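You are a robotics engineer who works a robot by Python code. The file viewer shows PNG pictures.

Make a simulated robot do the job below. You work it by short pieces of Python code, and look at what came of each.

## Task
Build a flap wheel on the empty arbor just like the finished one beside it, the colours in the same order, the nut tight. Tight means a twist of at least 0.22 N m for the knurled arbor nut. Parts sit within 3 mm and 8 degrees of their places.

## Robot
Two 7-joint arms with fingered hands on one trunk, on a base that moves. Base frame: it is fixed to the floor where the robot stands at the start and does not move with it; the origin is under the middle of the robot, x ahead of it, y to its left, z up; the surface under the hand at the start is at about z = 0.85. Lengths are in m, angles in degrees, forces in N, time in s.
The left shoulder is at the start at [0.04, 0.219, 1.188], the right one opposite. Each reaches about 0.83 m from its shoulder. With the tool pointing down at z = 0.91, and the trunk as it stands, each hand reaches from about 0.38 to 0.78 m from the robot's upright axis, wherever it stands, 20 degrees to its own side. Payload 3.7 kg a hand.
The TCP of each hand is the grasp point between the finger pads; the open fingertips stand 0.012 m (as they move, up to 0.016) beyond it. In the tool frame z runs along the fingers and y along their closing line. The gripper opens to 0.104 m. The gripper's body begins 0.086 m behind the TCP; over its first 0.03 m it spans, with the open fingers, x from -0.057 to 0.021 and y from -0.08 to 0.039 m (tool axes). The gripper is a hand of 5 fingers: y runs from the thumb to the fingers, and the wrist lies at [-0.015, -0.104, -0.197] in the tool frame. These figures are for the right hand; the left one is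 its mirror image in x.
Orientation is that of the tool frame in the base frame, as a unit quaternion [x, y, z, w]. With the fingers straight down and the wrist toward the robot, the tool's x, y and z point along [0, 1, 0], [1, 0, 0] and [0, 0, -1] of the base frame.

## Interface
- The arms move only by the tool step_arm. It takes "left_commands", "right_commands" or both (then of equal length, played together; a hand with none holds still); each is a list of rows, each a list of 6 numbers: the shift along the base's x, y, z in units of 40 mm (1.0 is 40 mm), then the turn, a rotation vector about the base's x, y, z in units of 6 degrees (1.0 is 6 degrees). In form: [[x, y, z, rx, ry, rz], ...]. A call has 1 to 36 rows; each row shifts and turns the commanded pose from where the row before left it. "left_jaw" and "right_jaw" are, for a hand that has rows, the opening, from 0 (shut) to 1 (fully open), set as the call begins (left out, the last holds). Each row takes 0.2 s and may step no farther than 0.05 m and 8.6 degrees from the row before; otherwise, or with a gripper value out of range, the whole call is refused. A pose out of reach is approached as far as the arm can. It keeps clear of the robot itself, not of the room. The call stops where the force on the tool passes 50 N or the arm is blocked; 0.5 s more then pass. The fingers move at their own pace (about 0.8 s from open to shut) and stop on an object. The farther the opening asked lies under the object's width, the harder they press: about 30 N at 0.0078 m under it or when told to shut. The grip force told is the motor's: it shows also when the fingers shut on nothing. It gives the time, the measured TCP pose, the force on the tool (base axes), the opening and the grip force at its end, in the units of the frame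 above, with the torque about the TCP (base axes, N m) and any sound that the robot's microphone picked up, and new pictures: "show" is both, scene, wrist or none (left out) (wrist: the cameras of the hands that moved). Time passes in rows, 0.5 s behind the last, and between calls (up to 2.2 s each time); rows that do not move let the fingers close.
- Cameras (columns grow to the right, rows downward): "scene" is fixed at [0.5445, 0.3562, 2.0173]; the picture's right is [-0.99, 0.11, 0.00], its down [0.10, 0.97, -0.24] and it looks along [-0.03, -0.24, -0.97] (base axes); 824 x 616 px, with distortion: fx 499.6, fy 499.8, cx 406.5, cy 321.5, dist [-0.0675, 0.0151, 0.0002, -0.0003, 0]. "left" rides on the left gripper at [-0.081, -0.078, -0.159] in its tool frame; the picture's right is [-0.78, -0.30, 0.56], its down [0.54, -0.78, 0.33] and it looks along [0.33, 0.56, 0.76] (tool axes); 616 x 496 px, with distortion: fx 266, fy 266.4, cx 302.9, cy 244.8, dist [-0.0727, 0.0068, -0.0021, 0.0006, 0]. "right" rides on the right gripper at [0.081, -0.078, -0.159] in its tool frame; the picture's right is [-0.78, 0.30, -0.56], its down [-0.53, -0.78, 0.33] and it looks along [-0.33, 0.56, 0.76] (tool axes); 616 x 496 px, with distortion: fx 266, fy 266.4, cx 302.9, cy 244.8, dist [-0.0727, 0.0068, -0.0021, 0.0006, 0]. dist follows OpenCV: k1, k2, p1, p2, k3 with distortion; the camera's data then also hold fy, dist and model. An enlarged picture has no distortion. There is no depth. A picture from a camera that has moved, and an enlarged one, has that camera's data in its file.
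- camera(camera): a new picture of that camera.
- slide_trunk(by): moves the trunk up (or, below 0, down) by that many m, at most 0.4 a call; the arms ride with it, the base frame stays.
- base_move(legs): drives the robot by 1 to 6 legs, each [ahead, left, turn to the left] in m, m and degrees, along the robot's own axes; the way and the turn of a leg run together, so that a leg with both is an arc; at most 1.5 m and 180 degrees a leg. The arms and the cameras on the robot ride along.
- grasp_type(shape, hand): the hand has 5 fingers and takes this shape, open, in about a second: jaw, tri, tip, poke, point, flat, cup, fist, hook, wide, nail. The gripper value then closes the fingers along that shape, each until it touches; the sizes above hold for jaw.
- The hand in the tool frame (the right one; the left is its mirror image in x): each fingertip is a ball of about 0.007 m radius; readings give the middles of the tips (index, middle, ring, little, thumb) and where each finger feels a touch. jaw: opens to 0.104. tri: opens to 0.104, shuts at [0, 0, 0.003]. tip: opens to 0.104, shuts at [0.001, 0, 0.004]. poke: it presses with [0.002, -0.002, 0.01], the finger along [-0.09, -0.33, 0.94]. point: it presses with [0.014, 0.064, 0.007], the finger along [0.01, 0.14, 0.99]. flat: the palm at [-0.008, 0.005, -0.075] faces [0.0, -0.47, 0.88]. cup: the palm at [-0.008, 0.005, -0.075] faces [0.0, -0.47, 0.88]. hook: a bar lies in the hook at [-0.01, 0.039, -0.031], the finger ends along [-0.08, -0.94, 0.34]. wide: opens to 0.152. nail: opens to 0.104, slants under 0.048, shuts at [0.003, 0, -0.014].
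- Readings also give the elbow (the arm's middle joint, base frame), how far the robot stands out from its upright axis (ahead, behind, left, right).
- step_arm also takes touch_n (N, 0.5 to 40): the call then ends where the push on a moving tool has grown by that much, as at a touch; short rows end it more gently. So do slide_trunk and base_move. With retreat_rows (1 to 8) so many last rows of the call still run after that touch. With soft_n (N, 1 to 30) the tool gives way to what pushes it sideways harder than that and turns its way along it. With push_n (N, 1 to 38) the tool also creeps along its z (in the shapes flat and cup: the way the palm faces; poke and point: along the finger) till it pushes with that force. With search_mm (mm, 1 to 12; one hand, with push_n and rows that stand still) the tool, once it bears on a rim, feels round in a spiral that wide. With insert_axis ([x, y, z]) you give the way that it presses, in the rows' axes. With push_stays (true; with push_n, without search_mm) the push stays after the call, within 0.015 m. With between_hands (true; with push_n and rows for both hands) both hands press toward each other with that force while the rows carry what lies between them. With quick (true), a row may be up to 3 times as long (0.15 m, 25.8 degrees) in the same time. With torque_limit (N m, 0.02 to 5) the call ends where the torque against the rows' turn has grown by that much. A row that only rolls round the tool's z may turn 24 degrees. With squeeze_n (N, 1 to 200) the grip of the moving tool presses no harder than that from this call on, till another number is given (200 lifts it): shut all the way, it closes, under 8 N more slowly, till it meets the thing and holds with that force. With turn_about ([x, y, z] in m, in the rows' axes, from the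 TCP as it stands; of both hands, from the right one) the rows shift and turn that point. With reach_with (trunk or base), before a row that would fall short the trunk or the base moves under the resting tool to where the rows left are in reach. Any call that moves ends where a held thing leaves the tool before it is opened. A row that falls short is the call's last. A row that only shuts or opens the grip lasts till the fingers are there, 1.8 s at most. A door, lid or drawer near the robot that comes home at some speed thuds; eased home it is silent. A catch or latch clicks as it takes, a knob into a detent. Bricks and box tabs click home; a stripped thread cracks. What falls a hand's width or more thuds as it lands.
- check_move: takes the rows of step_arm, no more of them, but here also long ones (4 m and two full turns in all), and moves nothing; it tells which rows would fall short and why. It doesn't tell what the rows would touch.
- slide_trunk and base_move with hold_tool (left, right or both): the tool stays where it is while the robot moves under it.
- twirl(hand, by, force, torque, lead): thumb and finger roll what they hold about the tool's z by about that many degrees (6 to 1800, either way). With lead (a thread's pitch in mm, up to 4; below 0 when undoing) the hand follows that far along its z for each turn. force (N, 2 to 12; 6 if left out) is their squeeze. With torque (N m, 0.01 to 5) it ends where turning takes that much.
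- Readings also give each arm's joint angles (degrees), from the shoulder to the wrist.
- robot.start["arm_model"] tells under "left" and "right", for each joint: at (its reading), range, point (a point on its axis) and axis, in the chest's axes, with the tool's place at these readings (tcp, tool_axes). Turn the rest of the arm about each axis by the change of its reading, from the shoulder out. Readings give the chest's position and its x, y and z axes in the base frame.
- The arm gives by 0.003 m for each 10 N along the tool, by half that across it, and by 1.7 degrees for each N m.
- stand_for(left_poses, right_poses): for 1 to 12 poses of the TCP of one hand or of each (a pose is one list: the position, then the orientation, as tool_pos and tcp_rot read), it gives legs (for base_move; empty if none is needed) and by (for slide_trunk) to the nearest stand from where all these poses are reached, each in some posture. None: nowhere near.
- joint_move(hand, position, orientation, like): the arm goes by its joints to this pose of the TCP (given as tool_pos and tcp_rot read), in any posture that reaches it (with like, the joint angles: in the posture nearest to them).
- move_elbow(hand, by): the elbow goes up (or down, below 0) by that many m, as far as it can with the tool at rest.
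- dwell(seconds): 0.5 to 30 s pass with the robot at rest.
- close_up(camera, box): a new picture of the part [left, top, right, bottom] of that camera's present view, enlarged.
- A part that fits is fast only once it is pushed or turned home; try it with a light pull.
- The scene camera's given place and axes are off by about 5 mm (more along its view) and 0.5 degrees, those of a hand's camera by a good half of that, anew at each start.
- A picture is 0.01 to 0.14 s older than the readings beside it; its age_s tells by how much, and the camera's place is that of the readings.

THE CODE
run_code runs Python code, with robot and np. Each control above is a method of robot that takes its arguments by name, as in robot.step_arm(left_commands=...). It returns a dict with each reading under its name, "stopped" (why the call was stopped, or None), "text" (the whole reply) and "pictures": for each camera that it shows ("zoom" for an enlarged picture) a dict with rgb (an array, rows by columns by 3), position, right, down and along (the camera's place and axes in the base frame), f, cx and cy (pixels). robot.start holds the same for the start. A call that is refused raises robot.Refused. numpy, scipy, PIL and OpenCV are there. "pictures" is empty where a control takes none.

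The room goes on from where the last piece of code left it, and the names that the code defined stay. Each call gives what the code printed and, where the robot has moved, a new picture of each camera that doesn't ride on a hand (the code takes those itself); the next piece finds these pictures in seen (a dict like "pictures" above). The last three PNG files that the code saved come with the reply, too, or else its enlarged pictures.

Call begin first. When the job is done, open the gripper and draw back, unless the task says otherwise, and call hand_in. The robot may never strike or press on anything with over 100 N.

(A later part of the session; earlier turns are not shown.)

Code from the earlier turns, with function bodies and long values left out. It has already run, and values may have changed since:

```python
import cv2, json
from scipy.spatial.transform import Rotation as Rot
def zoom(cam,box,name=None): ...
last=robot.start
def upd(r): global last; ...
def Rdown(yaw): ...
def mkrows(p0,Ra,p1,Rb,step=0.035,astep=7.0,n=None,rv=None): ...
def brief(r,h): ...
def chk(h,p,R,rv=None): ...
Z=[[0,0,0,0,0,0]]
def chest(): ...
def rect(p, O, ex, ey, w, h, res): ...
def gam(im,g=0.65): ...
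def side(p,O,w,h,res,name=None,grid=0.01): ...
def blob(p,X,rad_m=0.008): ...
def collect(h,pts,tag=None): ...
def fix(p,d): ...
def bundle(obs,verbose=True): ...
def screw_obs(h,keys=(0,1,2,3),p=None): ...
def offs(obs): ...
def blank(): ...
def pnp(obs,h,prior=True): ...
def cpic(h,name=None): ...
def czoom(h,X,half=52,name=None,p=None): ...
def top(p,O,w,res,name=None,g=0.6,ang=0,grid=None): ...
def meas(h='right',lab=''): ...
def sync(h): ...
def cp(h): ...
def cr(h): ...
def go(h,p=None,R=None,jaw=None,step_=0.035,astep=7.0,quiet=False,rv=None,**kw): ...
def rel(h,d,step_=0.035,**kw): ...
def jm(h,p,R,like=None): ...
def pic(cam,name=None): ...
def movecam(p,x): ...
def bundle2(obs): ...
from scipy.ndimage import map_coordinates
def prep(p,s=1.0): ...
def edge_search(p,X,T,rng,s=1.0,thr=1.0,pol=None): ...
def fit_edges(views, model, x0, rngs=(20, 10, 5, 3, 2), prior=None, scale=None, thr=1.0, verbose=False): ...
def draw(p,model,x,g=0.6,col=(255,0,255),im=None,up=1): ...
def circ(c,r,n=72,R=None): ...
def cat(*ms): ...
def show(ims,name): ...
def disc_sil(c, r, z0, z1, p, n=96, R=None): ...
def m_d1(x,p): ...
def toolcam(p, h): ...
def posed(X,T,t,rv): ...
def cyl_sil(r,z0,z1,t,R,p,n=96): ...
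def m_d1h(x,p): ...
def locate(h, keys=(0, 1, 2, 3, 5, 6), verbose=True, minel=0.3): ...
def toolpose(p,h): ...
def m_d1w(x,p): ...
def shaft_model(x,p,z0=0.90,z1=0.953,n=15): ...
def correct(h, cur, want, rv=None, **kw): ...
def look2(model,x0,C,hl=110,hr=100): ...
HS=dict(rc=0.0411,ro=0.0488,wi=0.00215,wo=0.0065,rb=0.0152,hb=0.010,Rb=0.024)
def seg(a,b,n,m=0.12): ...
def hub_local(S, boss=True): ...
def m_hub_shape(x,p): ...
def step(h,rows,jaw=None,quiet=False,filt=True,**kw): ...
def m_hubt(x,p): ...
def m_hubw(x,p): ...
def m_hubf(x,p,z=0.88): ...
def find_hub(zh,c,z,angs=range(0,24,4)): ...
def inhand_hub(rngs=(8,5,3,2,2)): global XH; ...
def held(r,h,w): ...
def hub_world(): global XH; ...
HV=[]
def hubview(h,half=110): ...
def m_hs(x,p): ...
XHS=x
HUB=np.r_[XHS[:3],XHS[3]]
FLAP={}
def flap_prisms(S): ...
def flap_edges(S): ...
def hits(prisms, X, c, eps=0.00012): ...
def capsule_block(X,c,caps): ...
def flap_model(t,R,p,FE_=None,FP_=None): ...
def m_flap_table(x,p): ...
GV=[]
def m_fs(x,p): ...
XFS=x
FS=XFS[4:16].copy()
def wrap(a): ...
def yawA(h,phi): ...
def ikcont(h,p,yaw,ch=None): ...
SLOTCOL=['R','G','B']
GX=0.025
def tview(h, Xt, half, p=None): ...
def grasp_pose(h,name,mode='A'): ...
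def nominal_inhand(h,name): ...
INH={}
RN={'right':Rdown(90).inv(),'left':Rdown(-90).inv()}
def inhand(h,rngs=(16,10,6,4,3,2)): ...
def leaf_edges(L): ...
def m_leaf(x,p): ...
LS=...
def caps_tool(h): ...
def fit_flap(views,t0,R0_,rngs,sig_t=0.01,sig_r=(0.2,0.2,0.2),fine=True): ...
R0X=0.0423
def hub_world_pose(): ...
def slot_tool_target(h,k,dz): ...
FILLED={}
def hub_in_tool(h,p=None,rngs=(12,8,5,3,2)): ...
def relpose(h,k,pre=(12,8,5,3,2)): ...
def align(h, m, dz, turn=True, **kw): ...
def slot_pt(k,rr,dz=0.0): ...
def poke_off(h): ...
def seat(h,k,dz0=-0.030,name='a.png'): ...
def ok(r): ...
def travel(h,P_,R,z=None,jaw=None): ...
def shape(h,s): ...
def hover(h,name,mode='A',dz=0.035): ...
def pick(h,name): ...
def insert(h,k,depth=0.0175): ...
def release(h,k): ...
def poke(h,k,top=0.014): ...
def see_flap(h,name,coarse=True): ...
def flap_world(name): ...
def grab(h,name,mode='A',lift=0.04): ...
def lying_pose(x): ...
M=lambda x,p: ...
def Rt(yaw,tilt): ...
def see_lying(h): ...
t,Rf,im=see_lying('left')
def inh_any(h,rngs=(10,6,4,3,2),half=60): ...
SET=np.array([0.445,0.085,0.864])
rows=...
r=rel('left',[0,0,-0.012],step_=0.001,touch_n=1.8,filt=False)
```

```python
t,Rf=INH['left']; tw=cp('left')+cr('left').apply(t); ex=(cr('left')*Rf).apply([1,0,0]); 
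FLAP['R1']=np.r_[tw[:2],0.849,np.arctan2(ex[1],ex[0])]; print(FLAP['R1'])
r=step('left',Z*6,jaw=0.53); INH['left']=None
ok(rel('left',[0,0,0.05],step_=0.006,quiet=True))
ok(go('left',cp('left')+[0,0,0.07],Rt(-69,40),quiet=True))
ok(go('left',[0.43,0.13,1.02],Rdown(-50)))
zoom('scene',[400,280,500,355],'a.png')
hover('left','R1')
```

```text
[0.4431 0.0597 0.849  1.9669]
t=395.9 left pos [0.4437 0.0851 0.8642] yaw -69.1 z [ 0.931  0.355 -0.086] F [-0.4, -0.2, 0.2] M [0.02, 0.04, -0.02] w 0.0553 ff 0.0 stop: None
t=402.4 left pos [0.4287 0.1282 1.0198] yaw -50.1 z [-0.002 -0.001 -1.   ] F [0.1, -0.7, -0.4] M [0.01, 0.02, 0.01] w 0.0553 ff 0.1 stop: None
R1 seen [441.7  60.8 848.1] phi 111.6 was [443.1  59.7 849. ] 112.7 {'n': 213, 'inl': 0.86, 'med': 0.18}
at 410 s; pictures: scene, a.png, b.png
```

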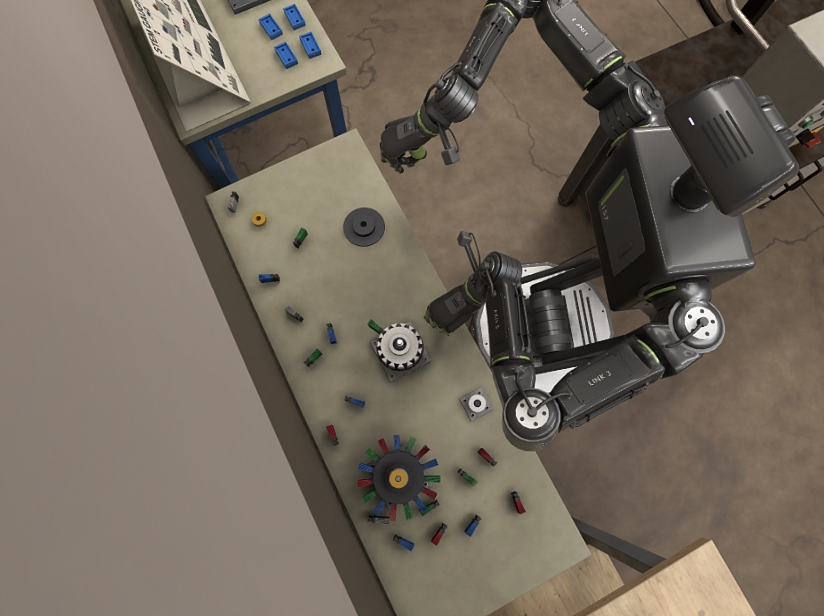

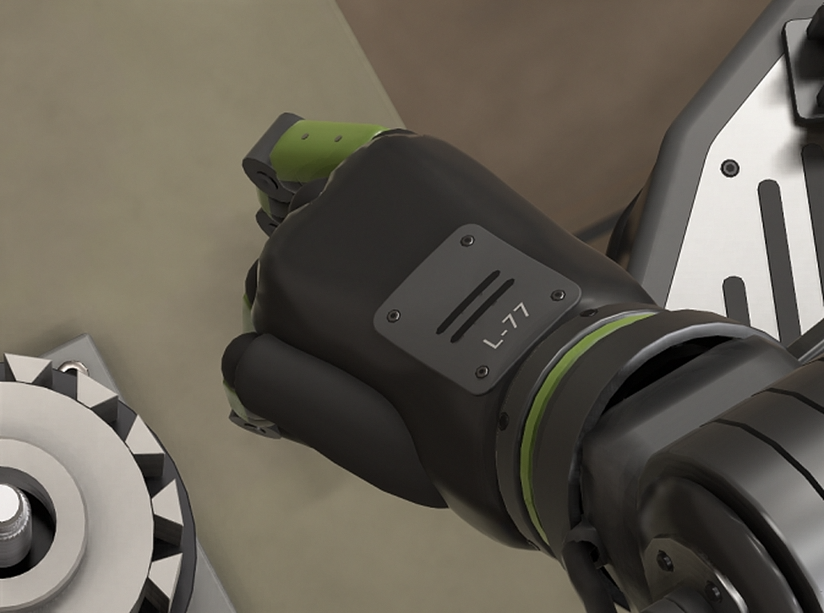

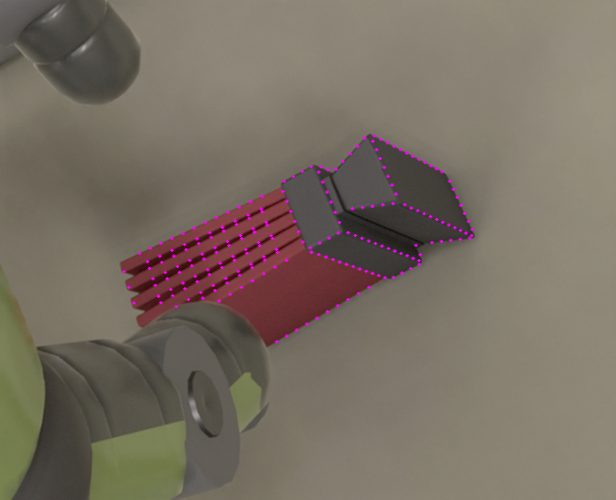

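```python
GZ=0.0235
def grab(h,name,mode='A',lift=0.012):
    P_,R=grasp_pose(h,name,mode)
    ok(go(h,P_+[0,0,0.02],R,quiet=True,jaw=0.24,filt=False))
    ok(go(h,P_,R,step_=0.005,quiet=True,filt=False,touch_n=3))
    info,im0=see_flap(h,name,False); assert info['inl']>0.5
    P2,R2=grasp_pose(h,name,mode); d=P2-cp(h)
    if abs(cr(h).inv().apply(d)[1])>0.0008 or np.linalg.norm(d)>0.0012: go(h,P2,R2,quiet=True,filt=False)
    r=step(h,Z*8,jaw=0.0,squeeze_n=10,quiet=True); INH[h]=nominal_inhand(h,name)
    ft=np.array(r[h+'_fingertips']); gap=ft[0,1]-ft[4,1]; print('  gap',round(gap,4),'w',r[h+'_width'],r.get(h+'_touch')); assert 0.0175<gap<0.027,gap
    ok(rel(h,[0,0,lift],step_=0.006,quiet=True))
    info,im=inhand(h,(24,16,10,6,4,3,2)); assert info['inl']>0.55
    t,R=INH[h]; z0=R.inv().apply(-t)
    upd(robot.dwell(seconds=3)); info,im=inhand(h); show([im0,im],'b.png'); t,R=INH[h]; z1=R.inv().apply(-t)
    assert info['inl']>0.55 and z1[2]<0.026 and z1[2]-z0[2]<0.0007
grab('left','R1')
```

```text
R1 seen [443.2  59.3 846.7] phi 111.7 was [441.7  60.8 848.1] 111.6 {'n': 216, 'inl': 0.73, 'med': 0.25}
  gap 0.0215 w 0.0062 [[-0.0001, 0.0062, 0.0038], None, None, None, [-0.0007, -0.0037, 0.0026]]
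in hand: tcp at [24.7   1.58 22.76] turn [ 1.6 -0.2 -1.9] {'n': 164, 'inl': 0.82, 'med': 0.26}
in hand: tcp at [24.59  1.73 22.96] turn [ 1.6 -0.1 -1.9] {'n': 165, 'inl': 0.82, 'med': 0.27}
at 419 s; pictures: scene, b.png
```

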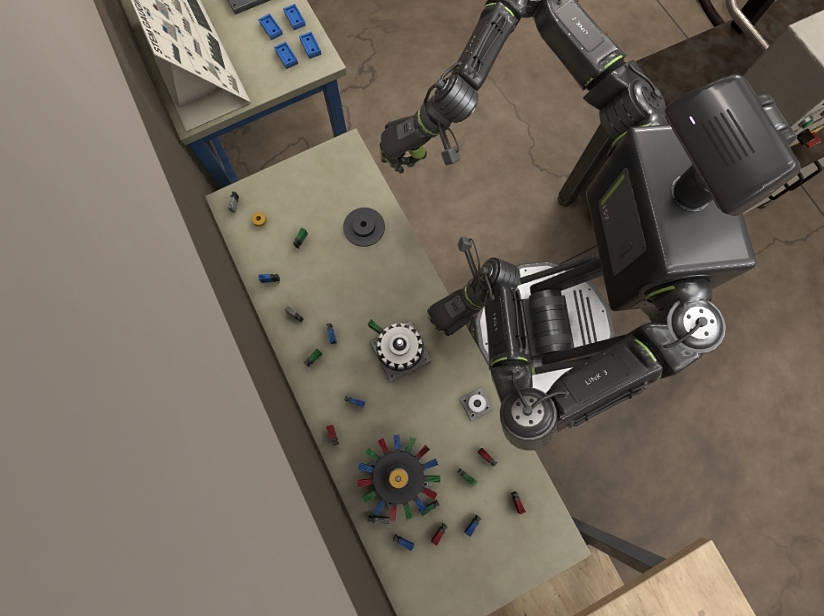

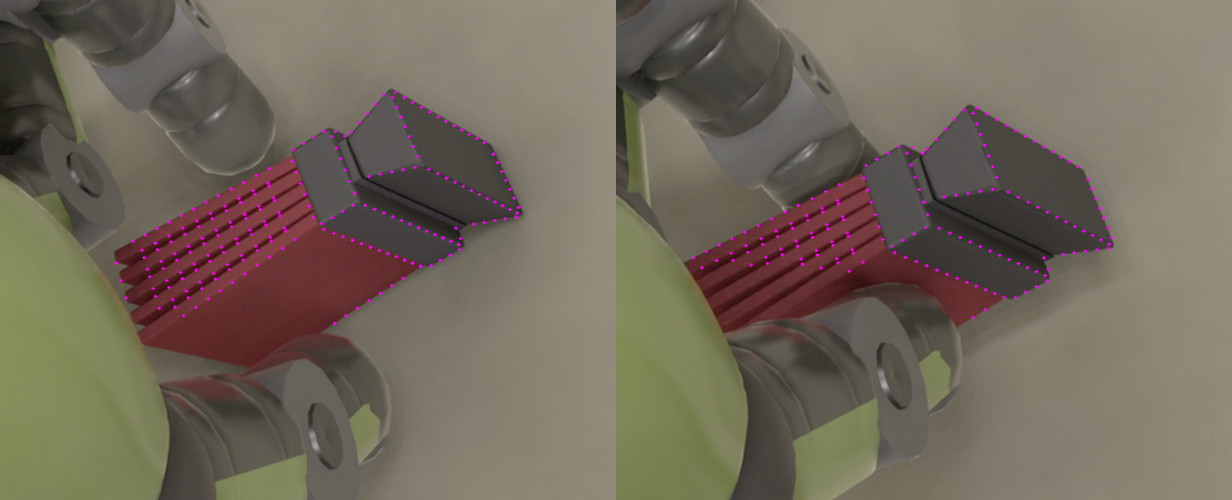

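```python
insert('left',0,depth=0.029)
```

```text
in hand: tcp at [26.08 -0.88 18.16] turn [ 1.2 -0.4 -1.2] {'n': 158, 'inl': 0.3, 'med': 0.58}
  root bottom in slot frame [-1.52  0.32 11.55] turn [0.02 0.21 0.1 ] hub angle 3.6 {'n': 283, 'inl': 0.98, 'med': 0.25}
Traceback (most recent call last):
  File "code75", line 2, in <module>
    insert('left',0,depth=0.029)
    ~~~~~~^^^^^^^^^^^^^^^^^^^^^^
  File "code62", line 39, in insert
    m=relpose(h,k,(20,12,8,5,3,2)); assert m['ok']
                                           ~^^^^^^
AssertionError
at 427 s; pictures: scene, a.png
```

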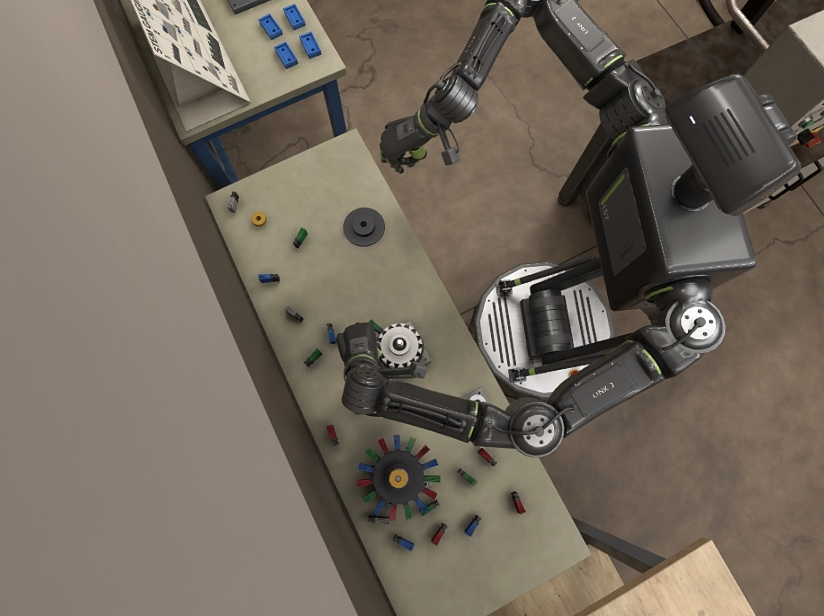

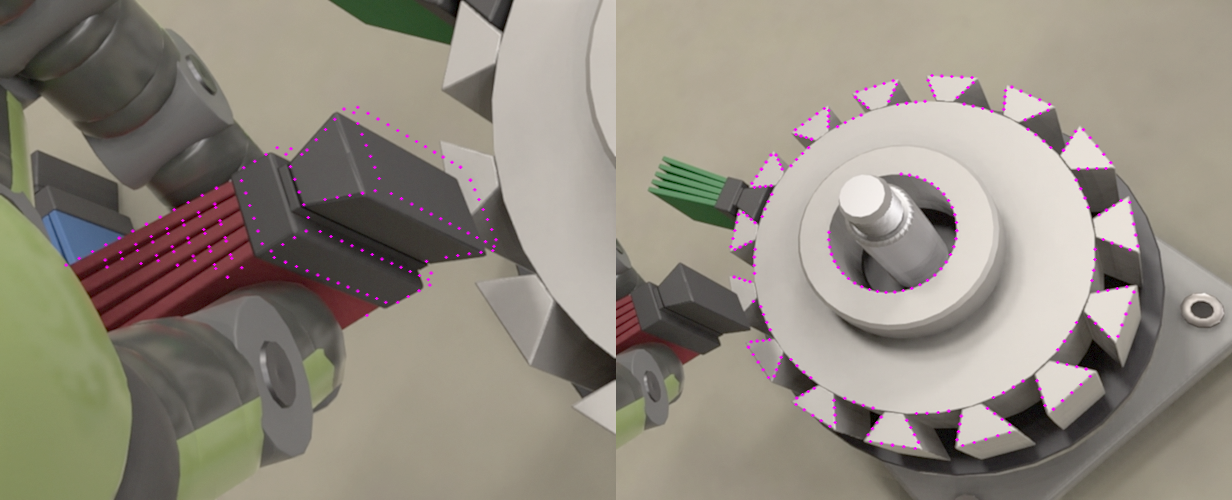

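```python
def inhand(h,rngs=(16,10,6,4,3,2)):
    t0,R0_=INH[h]; z=tview(h,t0+R0_.apply([0.018,0,0.015]),52); best=None
    piv=np.array([GX,0,0.02])
    for yw,rl,rg in [(0,0,rngs),(0,0,(26,18,12,8,5,3,2)),(4,0,(18,12,8,5,3,2)),(-4,0,(18,12,8,5,3,2)),(8,0,(18,12,8,5,3,2)),(-8,0,(18,12,8,5,3,2)),(0,4,(18,12,8,5,3,2)),(0,-4,(18,12,8,5,3,2))]:
        R1=R0_*Rot.from_euler('zx',[yw,rl],degrees=True); t1=t0+R0_.apply(piv)-R1.apply(piv)
        res=fit_flap([z],t1,R1,rg,0.0015,(0.1,0.1,0.1))
        if best is None or res[2]['inl']>best[2]['inl']: best=res
        if best[2]['inl']>0.72: break
    t,R,info,ims=best
    print('in hand: tcp at',(R.inv().apply(-t)*1000).round(2),'turn',np.degrees((RN[h].inv()*R).as_rotvec()).round(1),info)
    if info['inl']>0.5: INH[h]=(t,R)
    return info,ims[0]
m=relpose('left',0); print(last['left_fingertips'],last['left_touch'],last['left_finger_force'])
for i in range(3):
    upd(robot.dwell(seconds=2)); inhand('left'); print(last['left_fingertips'][0],last['left_fingertips'][4],last['left_finger_force'])
```

```text
in hand: tcp at [22.56  1.71 22.94] turn [ 3.   0.7 -1.6] {'n': 155, 'inl': 0.81, 'med': 0.31}
  root bottom in slot frame [ 0.19  0.8  11.88] turn [1.45 1.04 0.39] hub angle 3.6 {'n': 286, 'inl': 0.98, 'med': 0.25}
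[[-0.0013, 0.0109, 0.0038], [0.0081, -0.0019, -0.0578], [0.0251, -0.0051, -0.065], [0.0379, -0.0047, -0.0701], [-0.0007, -0.0106, 0.0039]] [[0.0003, 0.0066, 0.0038], None, None, None, [0.0002, -0.0049, 0.0035]] 10.0
in hand: tcp at [22.61  1.59 22.8 ] turn [ 3.   0.7 -1.6] {'n': 155, 'inl': 0.81, 'med': 0.28}
[-0.0013, 0.0109, 0.0038] [-0.0007, -0.0106, 0.0039] 10.5
in hand: tcp at [22.65  1.54 22.71] turn [ 3.   0.6 -1.5] {'n': 155, 'inl': 0.81, 'med': 0.28}
[-0.0013, 0.0109, 0.0038] [-0.0007, -0.0106, 0.0039] 10.2
in hand: tcp at [22.65  1.55 22.72] turn [ 3.   0.6 -1.6] {'n': 155, 'inl': 0.81, 'med': 0.28}
[-0.0013, 0.0109, 0.0038] [-0.0007, -0.0106, 0.0039] 9.7
at 433 s; pictures: scene, a.png
```

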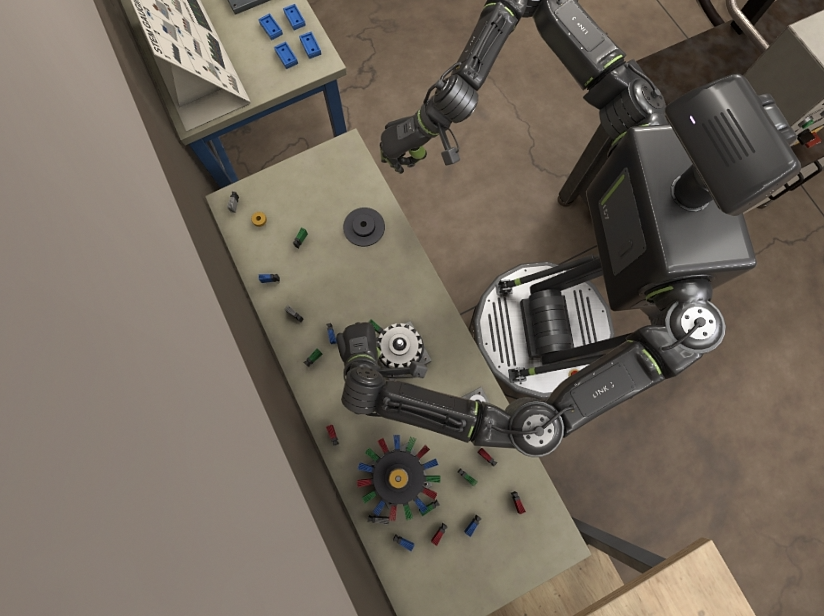

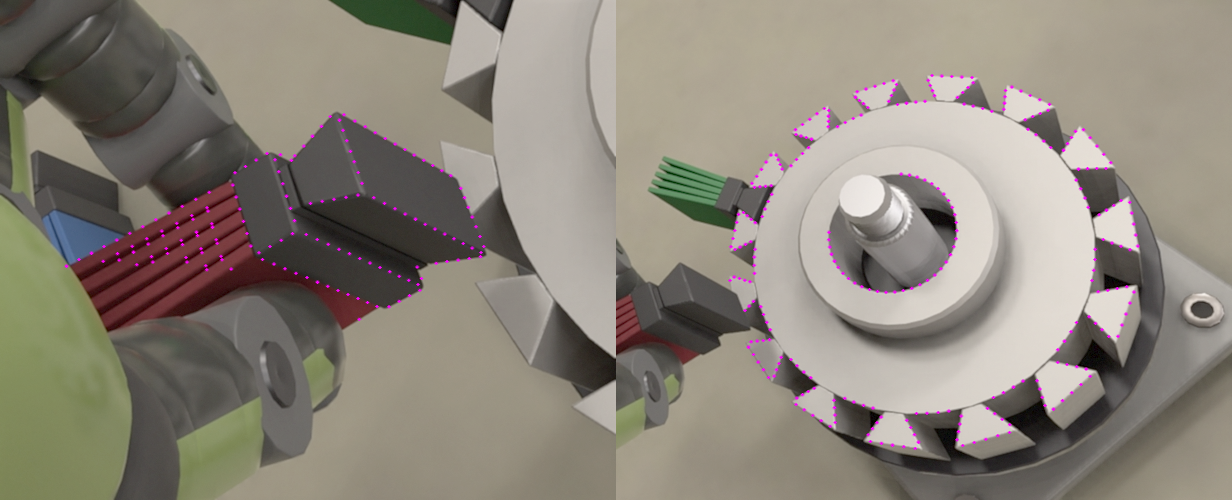

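```python
def approach(h,k):
    P_,R=slot_tool_target(h,k,0.012); travel(h,P_,R)
    t=chk(h,P_-[0,0,0.03],R); assert t.startswith('every'),t
    ok(go(h,P_+[0,0,0.02],R,quiet=True,step_=0.02)); ok(go(h,P_,R,step_=0.008,quiet=True))
def enter(h,k):
    m=relpose(h,k,(20,12,8,5,3,2)); assert m['ok']
    for att in range(5):
        for it in range(5):
            ok(align(h,m,0.0025,turn=np.linalg.norm(m['Re'].as_rotvec())>0.017,step_=0.004))
            m=relpose(h,k); assert m['ok']
            if np.linalg.norm(m['e'][:2])<0.0005 and m['e'][2]<0.004: break
        r=align(h,m,-0.005,turn=False,step_=0.001,touch_n=2.0)
        m=relpose(h,k); assert m['ok']
        if m['e'][2]<-0.0025: return m
        print('  did not enter',r[h+'_force'])
        rel(h,[0,0,0.005],quiet=True,filt=False,step_=0.003); m=relpose(h,k); assert m['ok']
    raise RuntimeError('no entry')
def sink(h,m,depth):
    r=align(h,m,-depth,turn=False,step_=0.002,touch_n=3.5); brief(r,h); return r
m=enter('left',0); r=sink('left',m,0.029)
z0=tview('left',np.array([-0.012,0,0.01]),70); show([gam(z0['rgb'])],'b.png')
```

```text
in hand: tcp at [22.62  1.59 22.81] turn [ 3.1  0.6 -1.5] {'n': 155, 'inl': 0.83, 'med': 0.28}
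  root bottom in slot frame [ 0.55  0.57 11.83] turn [1.51 1.01 0.46] hub angle 3.6 {'n': 286, 'inl': 0.98, 'med': 0.23}
in hand: tcp at [22.66  1.56 22.73] turn [ 3.1  0.7 -1.6] {'n': 155, 'inl': 0.79, 'med': 0.3}
  root bottom in slot frame [ 0.5  -0.97  4.23] turn [-0.09  0.05 -0.07] hub angle 3.6 {'n': 279, 'inl': 0.99, 'med': 0.25}
in hand: tcp at [22.61  1.61 22.84] turn [ 3.1  0.8 -1.6] {'n': 155, 'inl': 0.79, 'med': 0.3}
  root bottom in slot frame [0.61 0.67 2.34] turn [-0.05  0.12 -0.11] hub angle 3.6 {'n': 278, 'inl': 0.99, 'med': 0.26}
in hand: tcp at [22.59  1.63 22.89] turn [ 3.1  0.8 -1.7] {'n': 155, 'inl': 0.78, 'med': 0.31}
  root bottom in slot frame [-0.33 -0.53  3.06] turn [-0.02  0.14 -0.09] hub angle 3.6 {'n': 274, 'inl': 0.99, 'med': 0.25}
in hand: tcp at [22.61  1.62 22.86] turn [ 3.1  0.8 -1.7] {'n': 155, 'inl': 0.81, 'med': 0.29}
  root bottom in slot frame [0.38 0.49 2.97] turn [-0.01  0.12 -0.1 ] hub angle 3.6 {'n': 274, 'inl': 0.99, 'med': 0.23}
in hand: tcp at [22.62  1.6  22.83] turn [ 3.1  0.8 -1.6] {'n': 155, 'inl': 0.8, 'med': 0.31}
  root bottom in slot frame [-0.21  0.12  2.95] turn [-0.03  0.11 -0.1 ] hub angle 3.6 {'n': 274, 'inl': 0.99, 'med': 0.25}
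in hand: tcp at [23.39  1.03 23.2 ] turn [ 2.9  4.7 -2.1] {'n': 142, 'inl': 0.79, 'med': 0.32}
  root bottom in slot frame [-2.72  0.99 -0.74] turn [-0.25  3.99 -0.64] hub angle 3.6 {'n': 273, 'inl': 0.98, 'med': 0.23}
  did not enter [-0.8, 0.1, 0.6]
in hand: tcp at [23.62  1.02 23.23] turn [ 2.9  1.9 -2.6] {'n': 145, 'inl': 0.81, 'med': 0.34}
  root bottom in slot frame [-2.98  1.24  2.71] turn [-0.18  1.23 -0.99] hub angle 3.6 {'n': 274, 'inl': 0.98, 'med': 0.23}
in hand: tcp at [23.61  1.07 23.29] turn [ 2.9  2.  -2.6] {'n': 145, 'inl': 0.81, 'med': 0.36}
  root bottom in slot frame [ 0.54 -0.42  2.3 ] turn [-0.29  0.12 -0.39] hub angle 3.9 {'n': 282, 'inl': 0.98, 'med': 0.24}
in hand: tcp at [23.64  1.04 23.24] turn [ 2.9  2.  -2.6] {'n': 145, 'inl': 0.81, 'med': 0.34}
  root bottom in slot frame [ 0.52 -0.23  2.25] turn [-0.33  0.02 -0.27] hub angle 3.8 {'n': 282, 'inl': 0.98, 'med': 0.24}
in hand: tcp at [23.61  1.07 23.3 ] turn [ 2.9  2.  -2.6] {'n': 145, 'inl': 0.8, 'med': 0.35}
  root bottom in slot frame [-0.09 -0.21  2.69] turn [-0.32  0.08 -0.25] hub angle 3.7 {'n': 280, 'inl': 0.98, 'med': 0.23}
in hand: tcp at [23.15  1.32 23.  ] turn [4.7 2.8 3.5] {'n': 137, 'inl': 0.75, 'med': 0.38}
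  root bottom in slot frame [-0.39 -2.13 -2.89] turn [1.38 1.03 5.86] hub angle 3.8 {'n': 282, 'inl': 0.99, 'med': 0.25}
t=445.8 left pos [0.6045 0.1524 0.9289] yaw -84.0 z [ 0.038 -0.046 -0.998] F [-0.4, -0.6, 1.2] M [-0.02, -0.01, 0.02] w 0.0056 ff 9.9 stop: None
at 446 s; pictures: scene, a.png, b.png
```

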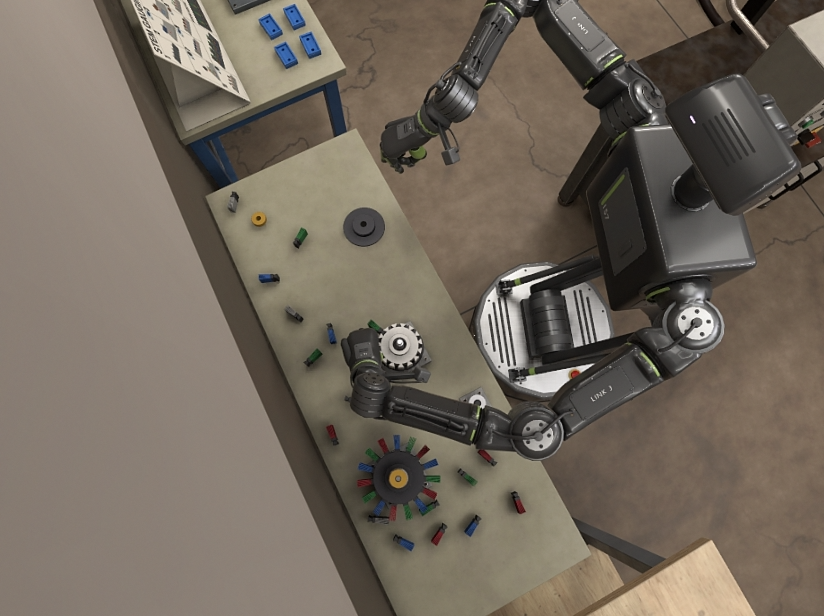

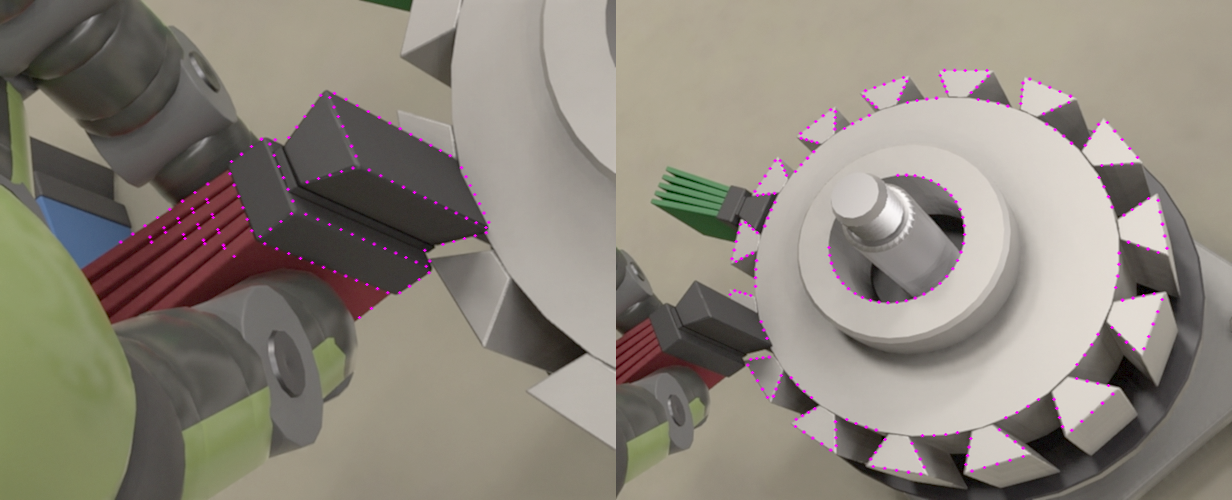

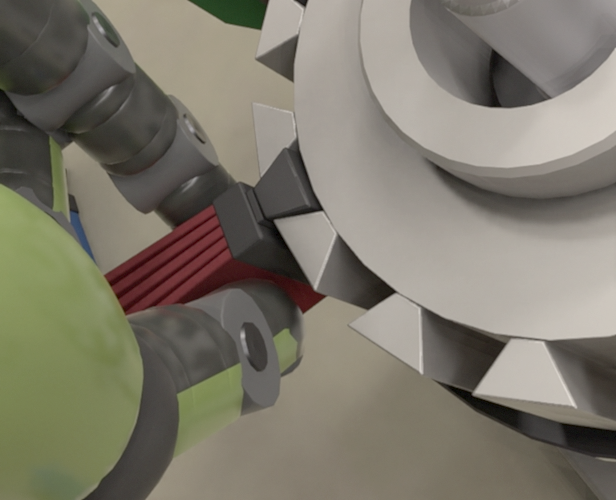

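```python
release('left',0); FILLED[0]='R1'
def prep0(p,s):
    key='_n%g'%s
    if key not in p: p[key]=cv2.GaussianBlur(p['rgb'].astype(np.float32),(0,0),s)
    return p[key]
_es=edge_search
def edge_search(p,X,T,rng,s=1.0,thr=1.0,pol=None):
    e,n,ok_=_es(p,X,T,rng,s,thr,pol)
    if rng>4: return e,n,ok_
    g=prep0(p,s); t=np.c_[-n[:,1],n[:,0]]; ss=np.arange(-2,2.01,0.25); prof=0
    for o in (-2,-1,0,1,2):
        q=e[:,None,:]+ss[None,:,None]*n[:,None,:]+o*t[:,None,:]
        prof=prof+np.stack([map_coordinates(g[...,c],[q[...,1],q[...,0]],order=1,mode='nearest') for c in range(3)],-1)
    d=prof[:,4:]-prof[:,:-4]; m=np.sqrt((d**2).mean(-1)); s2=ss[2:-2]
    w=np.maximum(m-0.85*m.max(1,keepdims=True),0)+1e-9; off=(w*s2).sum(1)/w.sum(1)
    return e+n*np.clip(off,-1,1)[:,None],n,ok_
x,info=fit_edges(HV,m_hs,XHS,rngs=(3,2,2),prior=lambda x:x[10:]/0.00005,scale=np.r_[[0.001]*3,0.02,[0.001]*(len(XHS)-4)])
print('hub',x[:3]*1000,x[4:10]*1000,XHS[4:10]*1000,info); XHS=x
HS.update(rc=XHS[4],ro=XHS[5],wi=XHS[6],wo=XHS[7],rb=XHS[8],hb=XHS[9]); HL=hub_local(HS); HUB[2]=XHS[2]
for v in GV: v.pop('_vk',None)
x,info=fit_edges(GV,m_fs,XFS,rngs=(3,2,2),prior=lambda x:np.r_[x[16:]/0.0002,(x[4:16]-FS)/0.001],scale=np.r_[[0.001]*3,0.02,[0.001]*(len(XFS)-4)])
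print('flap',x[:3]*1000,(x[4:16]*1000).round(2),(FS*1000).round(2),info); XFS=x
LS,info=fit_edges(GV,m_leaf,LS,rngs=(2,2),prior=lambda x:np.array([(x[3]-XFS[15])/0.00005])); print(LS*1000,info)
FS=XFS[4:16].copy(); FE=FE1=flap_edges(FS); FP=flap_prisms(FS); LE=leaf_edges(LS); FE2=(np.vstack([FE[0],LE[0]]),np.vstack([FE[1],LE[1]]),np.r_[FE[2],[4]*len(LE[0])])
a=HUB[3]; go('left',cp('left')+[0.03*np.cos(a),0.03*np.sin(a),0],quiet=True)
e=seat('left',0)
```

```text
hub [538.5738 145.8363 935.6492] [41.5291 49.1047  1.9848  6.7328 15.2494 12.2793] [41.5456 49.1136  2.0142  6.7614 15.2299 12.284 ] {'n': 1818, 'inl': 0.97, 'med': 0.2}
flap [529.6405  -9.8112 849.022 ] [ 5.52  7.63  2.86  9.31 15.51  5.33  4.87 44.88  6.74 29.68 29.64 28.84] [ 5.52  7.62  2.83  9.28 15.53  5.31  4.88 44.88  6.75 29.74 29.68 28.8 ] {'n': 631, 'inl': 0.83, 'med': 0.25}
[ 2.0222  2.9346  1.6644 28.7732] {'n': 320, 'inl': 1.0, 'med': 0.09}
  seat: root top [-0.55  0.54 -1.29] turn [ 2.  -1.7 -0. ] {'n': 239, 'inl': 0.3, 'med': 0.67} {'n': 292, 'inl': 1.0, 'med': 0.19}
at 451 s; pictures: scene, a.png
```

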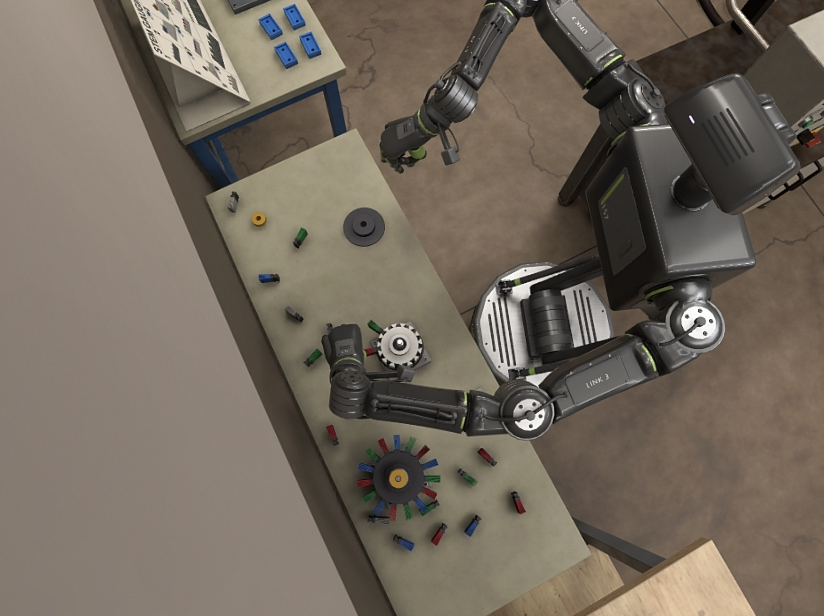

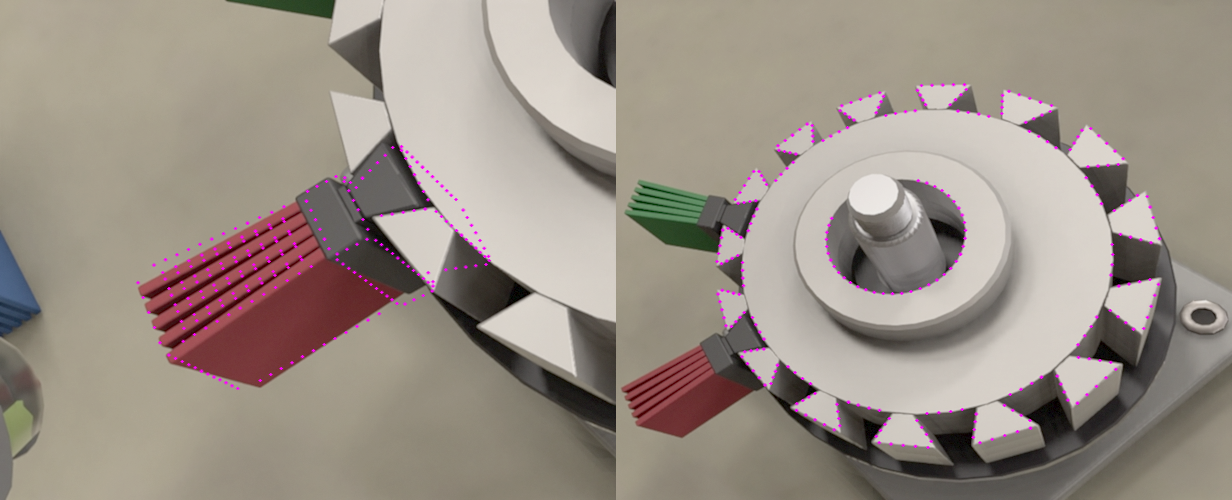

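```python
_a=np.arange(30)*2*np.pi/30; HPR=[(np.c_[np.cos(_a),np.sin(_a)]*0.0497,-0.0305,0.0)]
def flap_model(t,R,p,FE_=None,FP_=None):
    X,T,part=FE_ or FE; c=R.inv().apply(p['position']-t); key=p.get('_vk')
    tag=(np.round(c,3).tobytes(),np.round(t,3).tobytes(),len(X)); Xw=R.apply(X)+t
    if key is not None and key[0]==tag: vis=key[1]
    else:
        vis=~hits(FP_ or FP,X,c)
        if 'caps' in p: vis&=~capsule_block(Xw,p['position'],p['caps'])
        if 'hub' in p:
            th,Rh=p['hub']; Xh=Rh.inv().apply(Xw-th); vis&=~hits(HPR,Xh,Rh.inv().apply(p['position']-th))|(Xh[:,2]>-0.002)
        p['_vk']=(tag,vis)
    return Xw,R.apply(T),vis
def seat(h,k,tops=(0,),name='a.png'):
    p=cpic(h); t,Rh,info,im=hub_in_tool(h,p); Rk=Rh*Rot.from_euler('z',24*k,degrees=True)
    if info['inl']>0.6: ex=(cr(h)*Rh).apply([1,0,0]); HUB[3]=np.arctan2(ex[1],ex[0])
    z=tview(h,t+Rk.apply([R0X+0.02,0,-0.008+max(tops)/2]),60,p); z['hub']=(t,Rh); best=None
    for top_,yw in [(a,b) for a in tops for b in (0,4,-4)]:
        R1=Rk*Rot.from_euler('zy',[yw,5],degrees=True); t1=t+Rk.apply([R0X+0.0053,0,top_])-R1.apply([0.004,0,0.03])
        res=fit_flap([z],t1,R1,(14,9,6,4,3,2),0.001,(0.04,0.04,0.1))
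        if best is None or res[2]['inl']>best[2]['inl']: best=res
        if best[2]['inl']>0.75: break
    tf,Rf,i2,ims=best
    e=Rk.inv().apply(tf+Rf.apply([0.004,0,0.03])-t)-[R0X+0.004,0,0]
    print('  seat: root top',(e*1000).round(2),'turn',np.degrees((Rk.inv()*Rf).as_rotvec()).round(1),i2,'hub %.1f'%np.degrees(HUB[3]))
    show([ims[0],im],name); return e
e=seat('left',0); e=seat('left',13,name='c.png')
hover('left','B2')
def depth_test(h,name):
    x_,p_=locate(h); t,R=flap_world(name); z=movecam(czoom(h,t+R.apply([0.022,0,0.015]),56,None,p_),x_)
    tp,tR=toolpose(z,h); z['caps']=[(tp+tR.apply(a),tp+tR.apply(b),r) for a,b,r in caps_tool(h)]
    t,R,info,ims=fit_flap([z],t,R,(14,8,5,3,2),0.004,(0.1,0.1,0.1)); print('world',t*1000,R.as_euler('zyx',degrees=True).round(2),info,'tool-cmd',(tp-cp(h))*1000)
depth_test('left','B2')
```

```text
seat: root top [ 1.06 -0.35 -0.87] turn [0.3 4.2 2.1] {'n': 193, 'inl': 0.92, 'med': 0.14} hub 4.2
  seat: root top [ 1.65 -0.43 -1.02] turn [ 0.5  4.8 -0.1] {'n': 179, 'inl': 0.96, 'med': 0.18} hub 4.2
B2 seen [700.8  66.4 849.9] phi 99.4 was [699.   68.2 850. ] 97.7 {'n': 225, 'inl': 0.89, 'med': 0.16}
locate left [] [0. 0. 0.] [0. 0. 0.]
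world [699.3955  67.6651 849.3759] [99.4  -0.17  0.34] {'n': 225, 'inl': 0.9, 'med': 0.14} tool-cmd [-1.3477  1.2321 -0.5985]
at 459 s; pictures: scene, a.png, c.png, b.png
```

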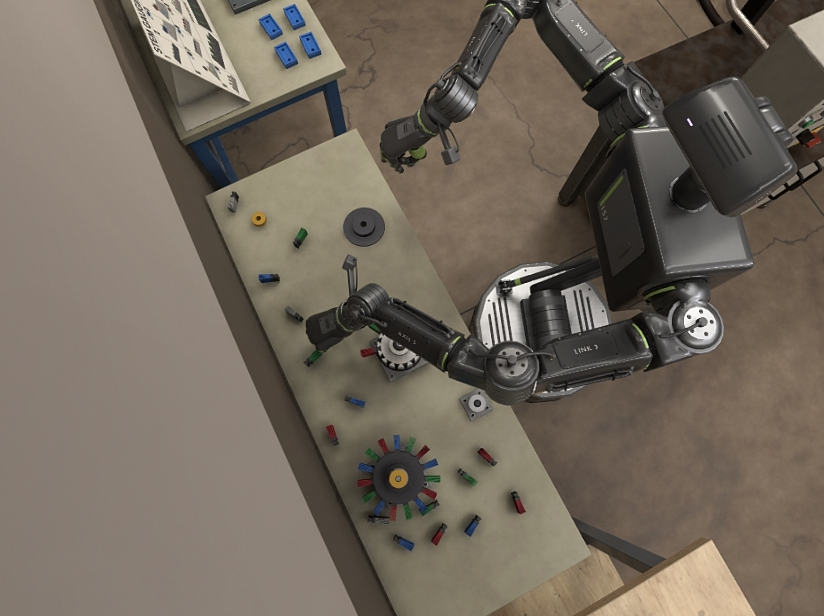

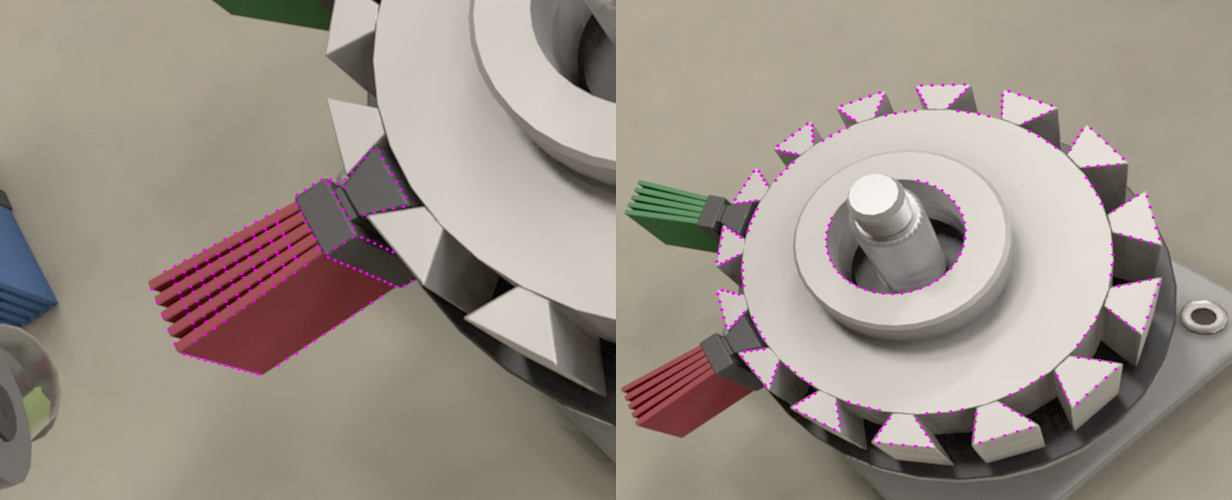

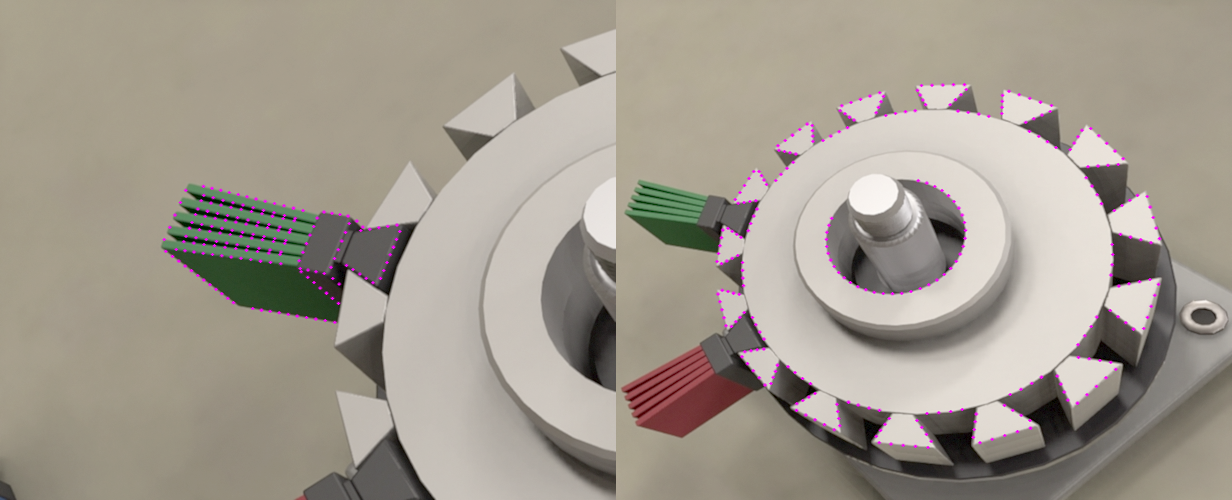

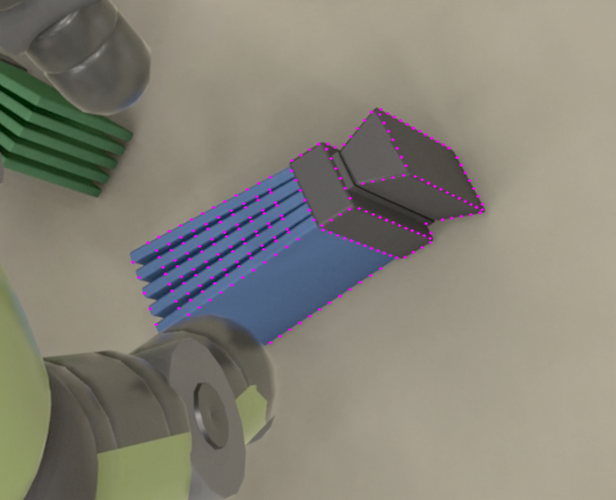

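```python
def align(h,m,dz,turn=True,gain=1.0,**kw):
    Rw=cr(h)*m['Rk']; tf,Rf=INH[h]; piv=np.array([0.004,0,0])
    cur=cp(h)+cr(h).apply(tf+Rf.apply(piv)); e=m['e']+m['Re'].apply(piv)-piv
    want=cur+Rw.apply([-e[0]*gain,-e[1]*gain,dz-e[2]])
    rv=-Rw.apply(m['Re'].as_rotvec()) if turn else None
    return correct(h,cur,want,rv,filt=False,quiet=True,**kw)
VERB=False
def enter(h,k):
    m=relpose(h,k,(20,12,8,5,3,2)); assert m['ok']
    for att in range(5):
        for it in range(6):
            ok(align(h,m,0.0022,turn=np.linalg.norm(m['Re'].as_rotvec())>0.02,step_=0.004,gain=1.0 if np.linalg.norm(m['e'][:2])>0.0015 else 0.7))
            m=relpose(h,k); assert m['ok']
            if np.linalg.norm(m['e'][:2])<0.00045 and m['e'][2]<0.004: break
        r=align(h,m,-0.0055,turn=False,gain=0.5,step_=0.001,touch_n=2.0)
        m=relpose(h,k); assert m['ok']
        if m['e'][2]<-0.003: return m
        print('  did not enter',r[h+'_force'])
        rel(h,[0,0,0.006],quiet=True,filt=False,step_=0.003); m=relpose(h,k); assert m['ok']
    raise RuntimeError('no entry')
def sink(h,m,depth):
    r=align(h,m,-depth,turn=False,gain=0.5,step_=0.002,touch_n=3.5); brief(r,h); return r
def finish(h,k,name,full):
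    release(h,k); FILLED[k]=name
    if full:
        a=HUB[3]+np.radians(24*k); go(h,cp(h)+[0.02*np.cos(a),0.02*np.sin(a),0],quiet=True); e=seat(h,k,(0,0.004))
        if e[2]>0.0006: e=poke(h,k,e[2])
    else: e=poke(h,k)
    return e
def put(h,k,name):
    assert k not in FILLED and SLOTCOL[k%3]==name[0]
    full=((k+1)%15 not in FILLED) and ((k-1)%15 not in FILLED)
    approach(h,k); m=enter(h,k); sink(h,m,0.029 if full else 0.0165); return finish(h,k,name,full)
print(last['left_elbow'])
grab('left','B2'); put('left',2,'B2')
```

```text
[0.3555, 0.262, 1.1756]
B2 seen [701.4  67.1 849.1] phi 99.6 was [700.8  66.4 849.9] 99.4 {'n': 204, 'inl': 0.88, 'med': 0.16}
  gap 0.0198 w 0.006 [[-0.0009, 0.0046, 0.0035], None, None, None, [-0.0011, -0.0058, 0.0026]]
in hand: tcp at [24.85  0.31 23.75] turn [ 2.5  0.3 -3.5] {'n': 157, 'inl': 0.8, 'med': 0.28}
in hand: tcp at [25.21  0.43 23.85] turn [2.8 0.7 2.3] {'n': 150, 'inl': 0.83, 'med': 0.22}
in hand: tcp at [23.31  0.5  25.49] turn [ 4.5  1.9 -0.2] {'n': 149, 'inl': 0.4, 'med': 0.14}
  root bottom in slot frame [-1.34  0.94 10.76] turn [-0.22 -0.02  0.13] hub angle 4.1 {'n': 283, 'inl': 1.0, 'med': 0.23}
Traceback (most recent call last):
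  File "code80", line 36, in <module>
    grab('left','B2'); put('left',2,'B2')
                       ~~~^^^^^^^^^^^^^^^
  File "code80", line 34, in put
    approach(h,k); m=enter(h,k); sink(h,m,0.029 if full else 0.0165); return finish(h,k,name,full)
                     ~~~~~^^^^^
  File "code80", line 10, in enter
    m=relpose(h,k,(20,12,8,5,3,2)); assert m['ok']
                                           ~^^^^^^
AssertionError
at 474 s; pictures: scene, b.png, a.png
```

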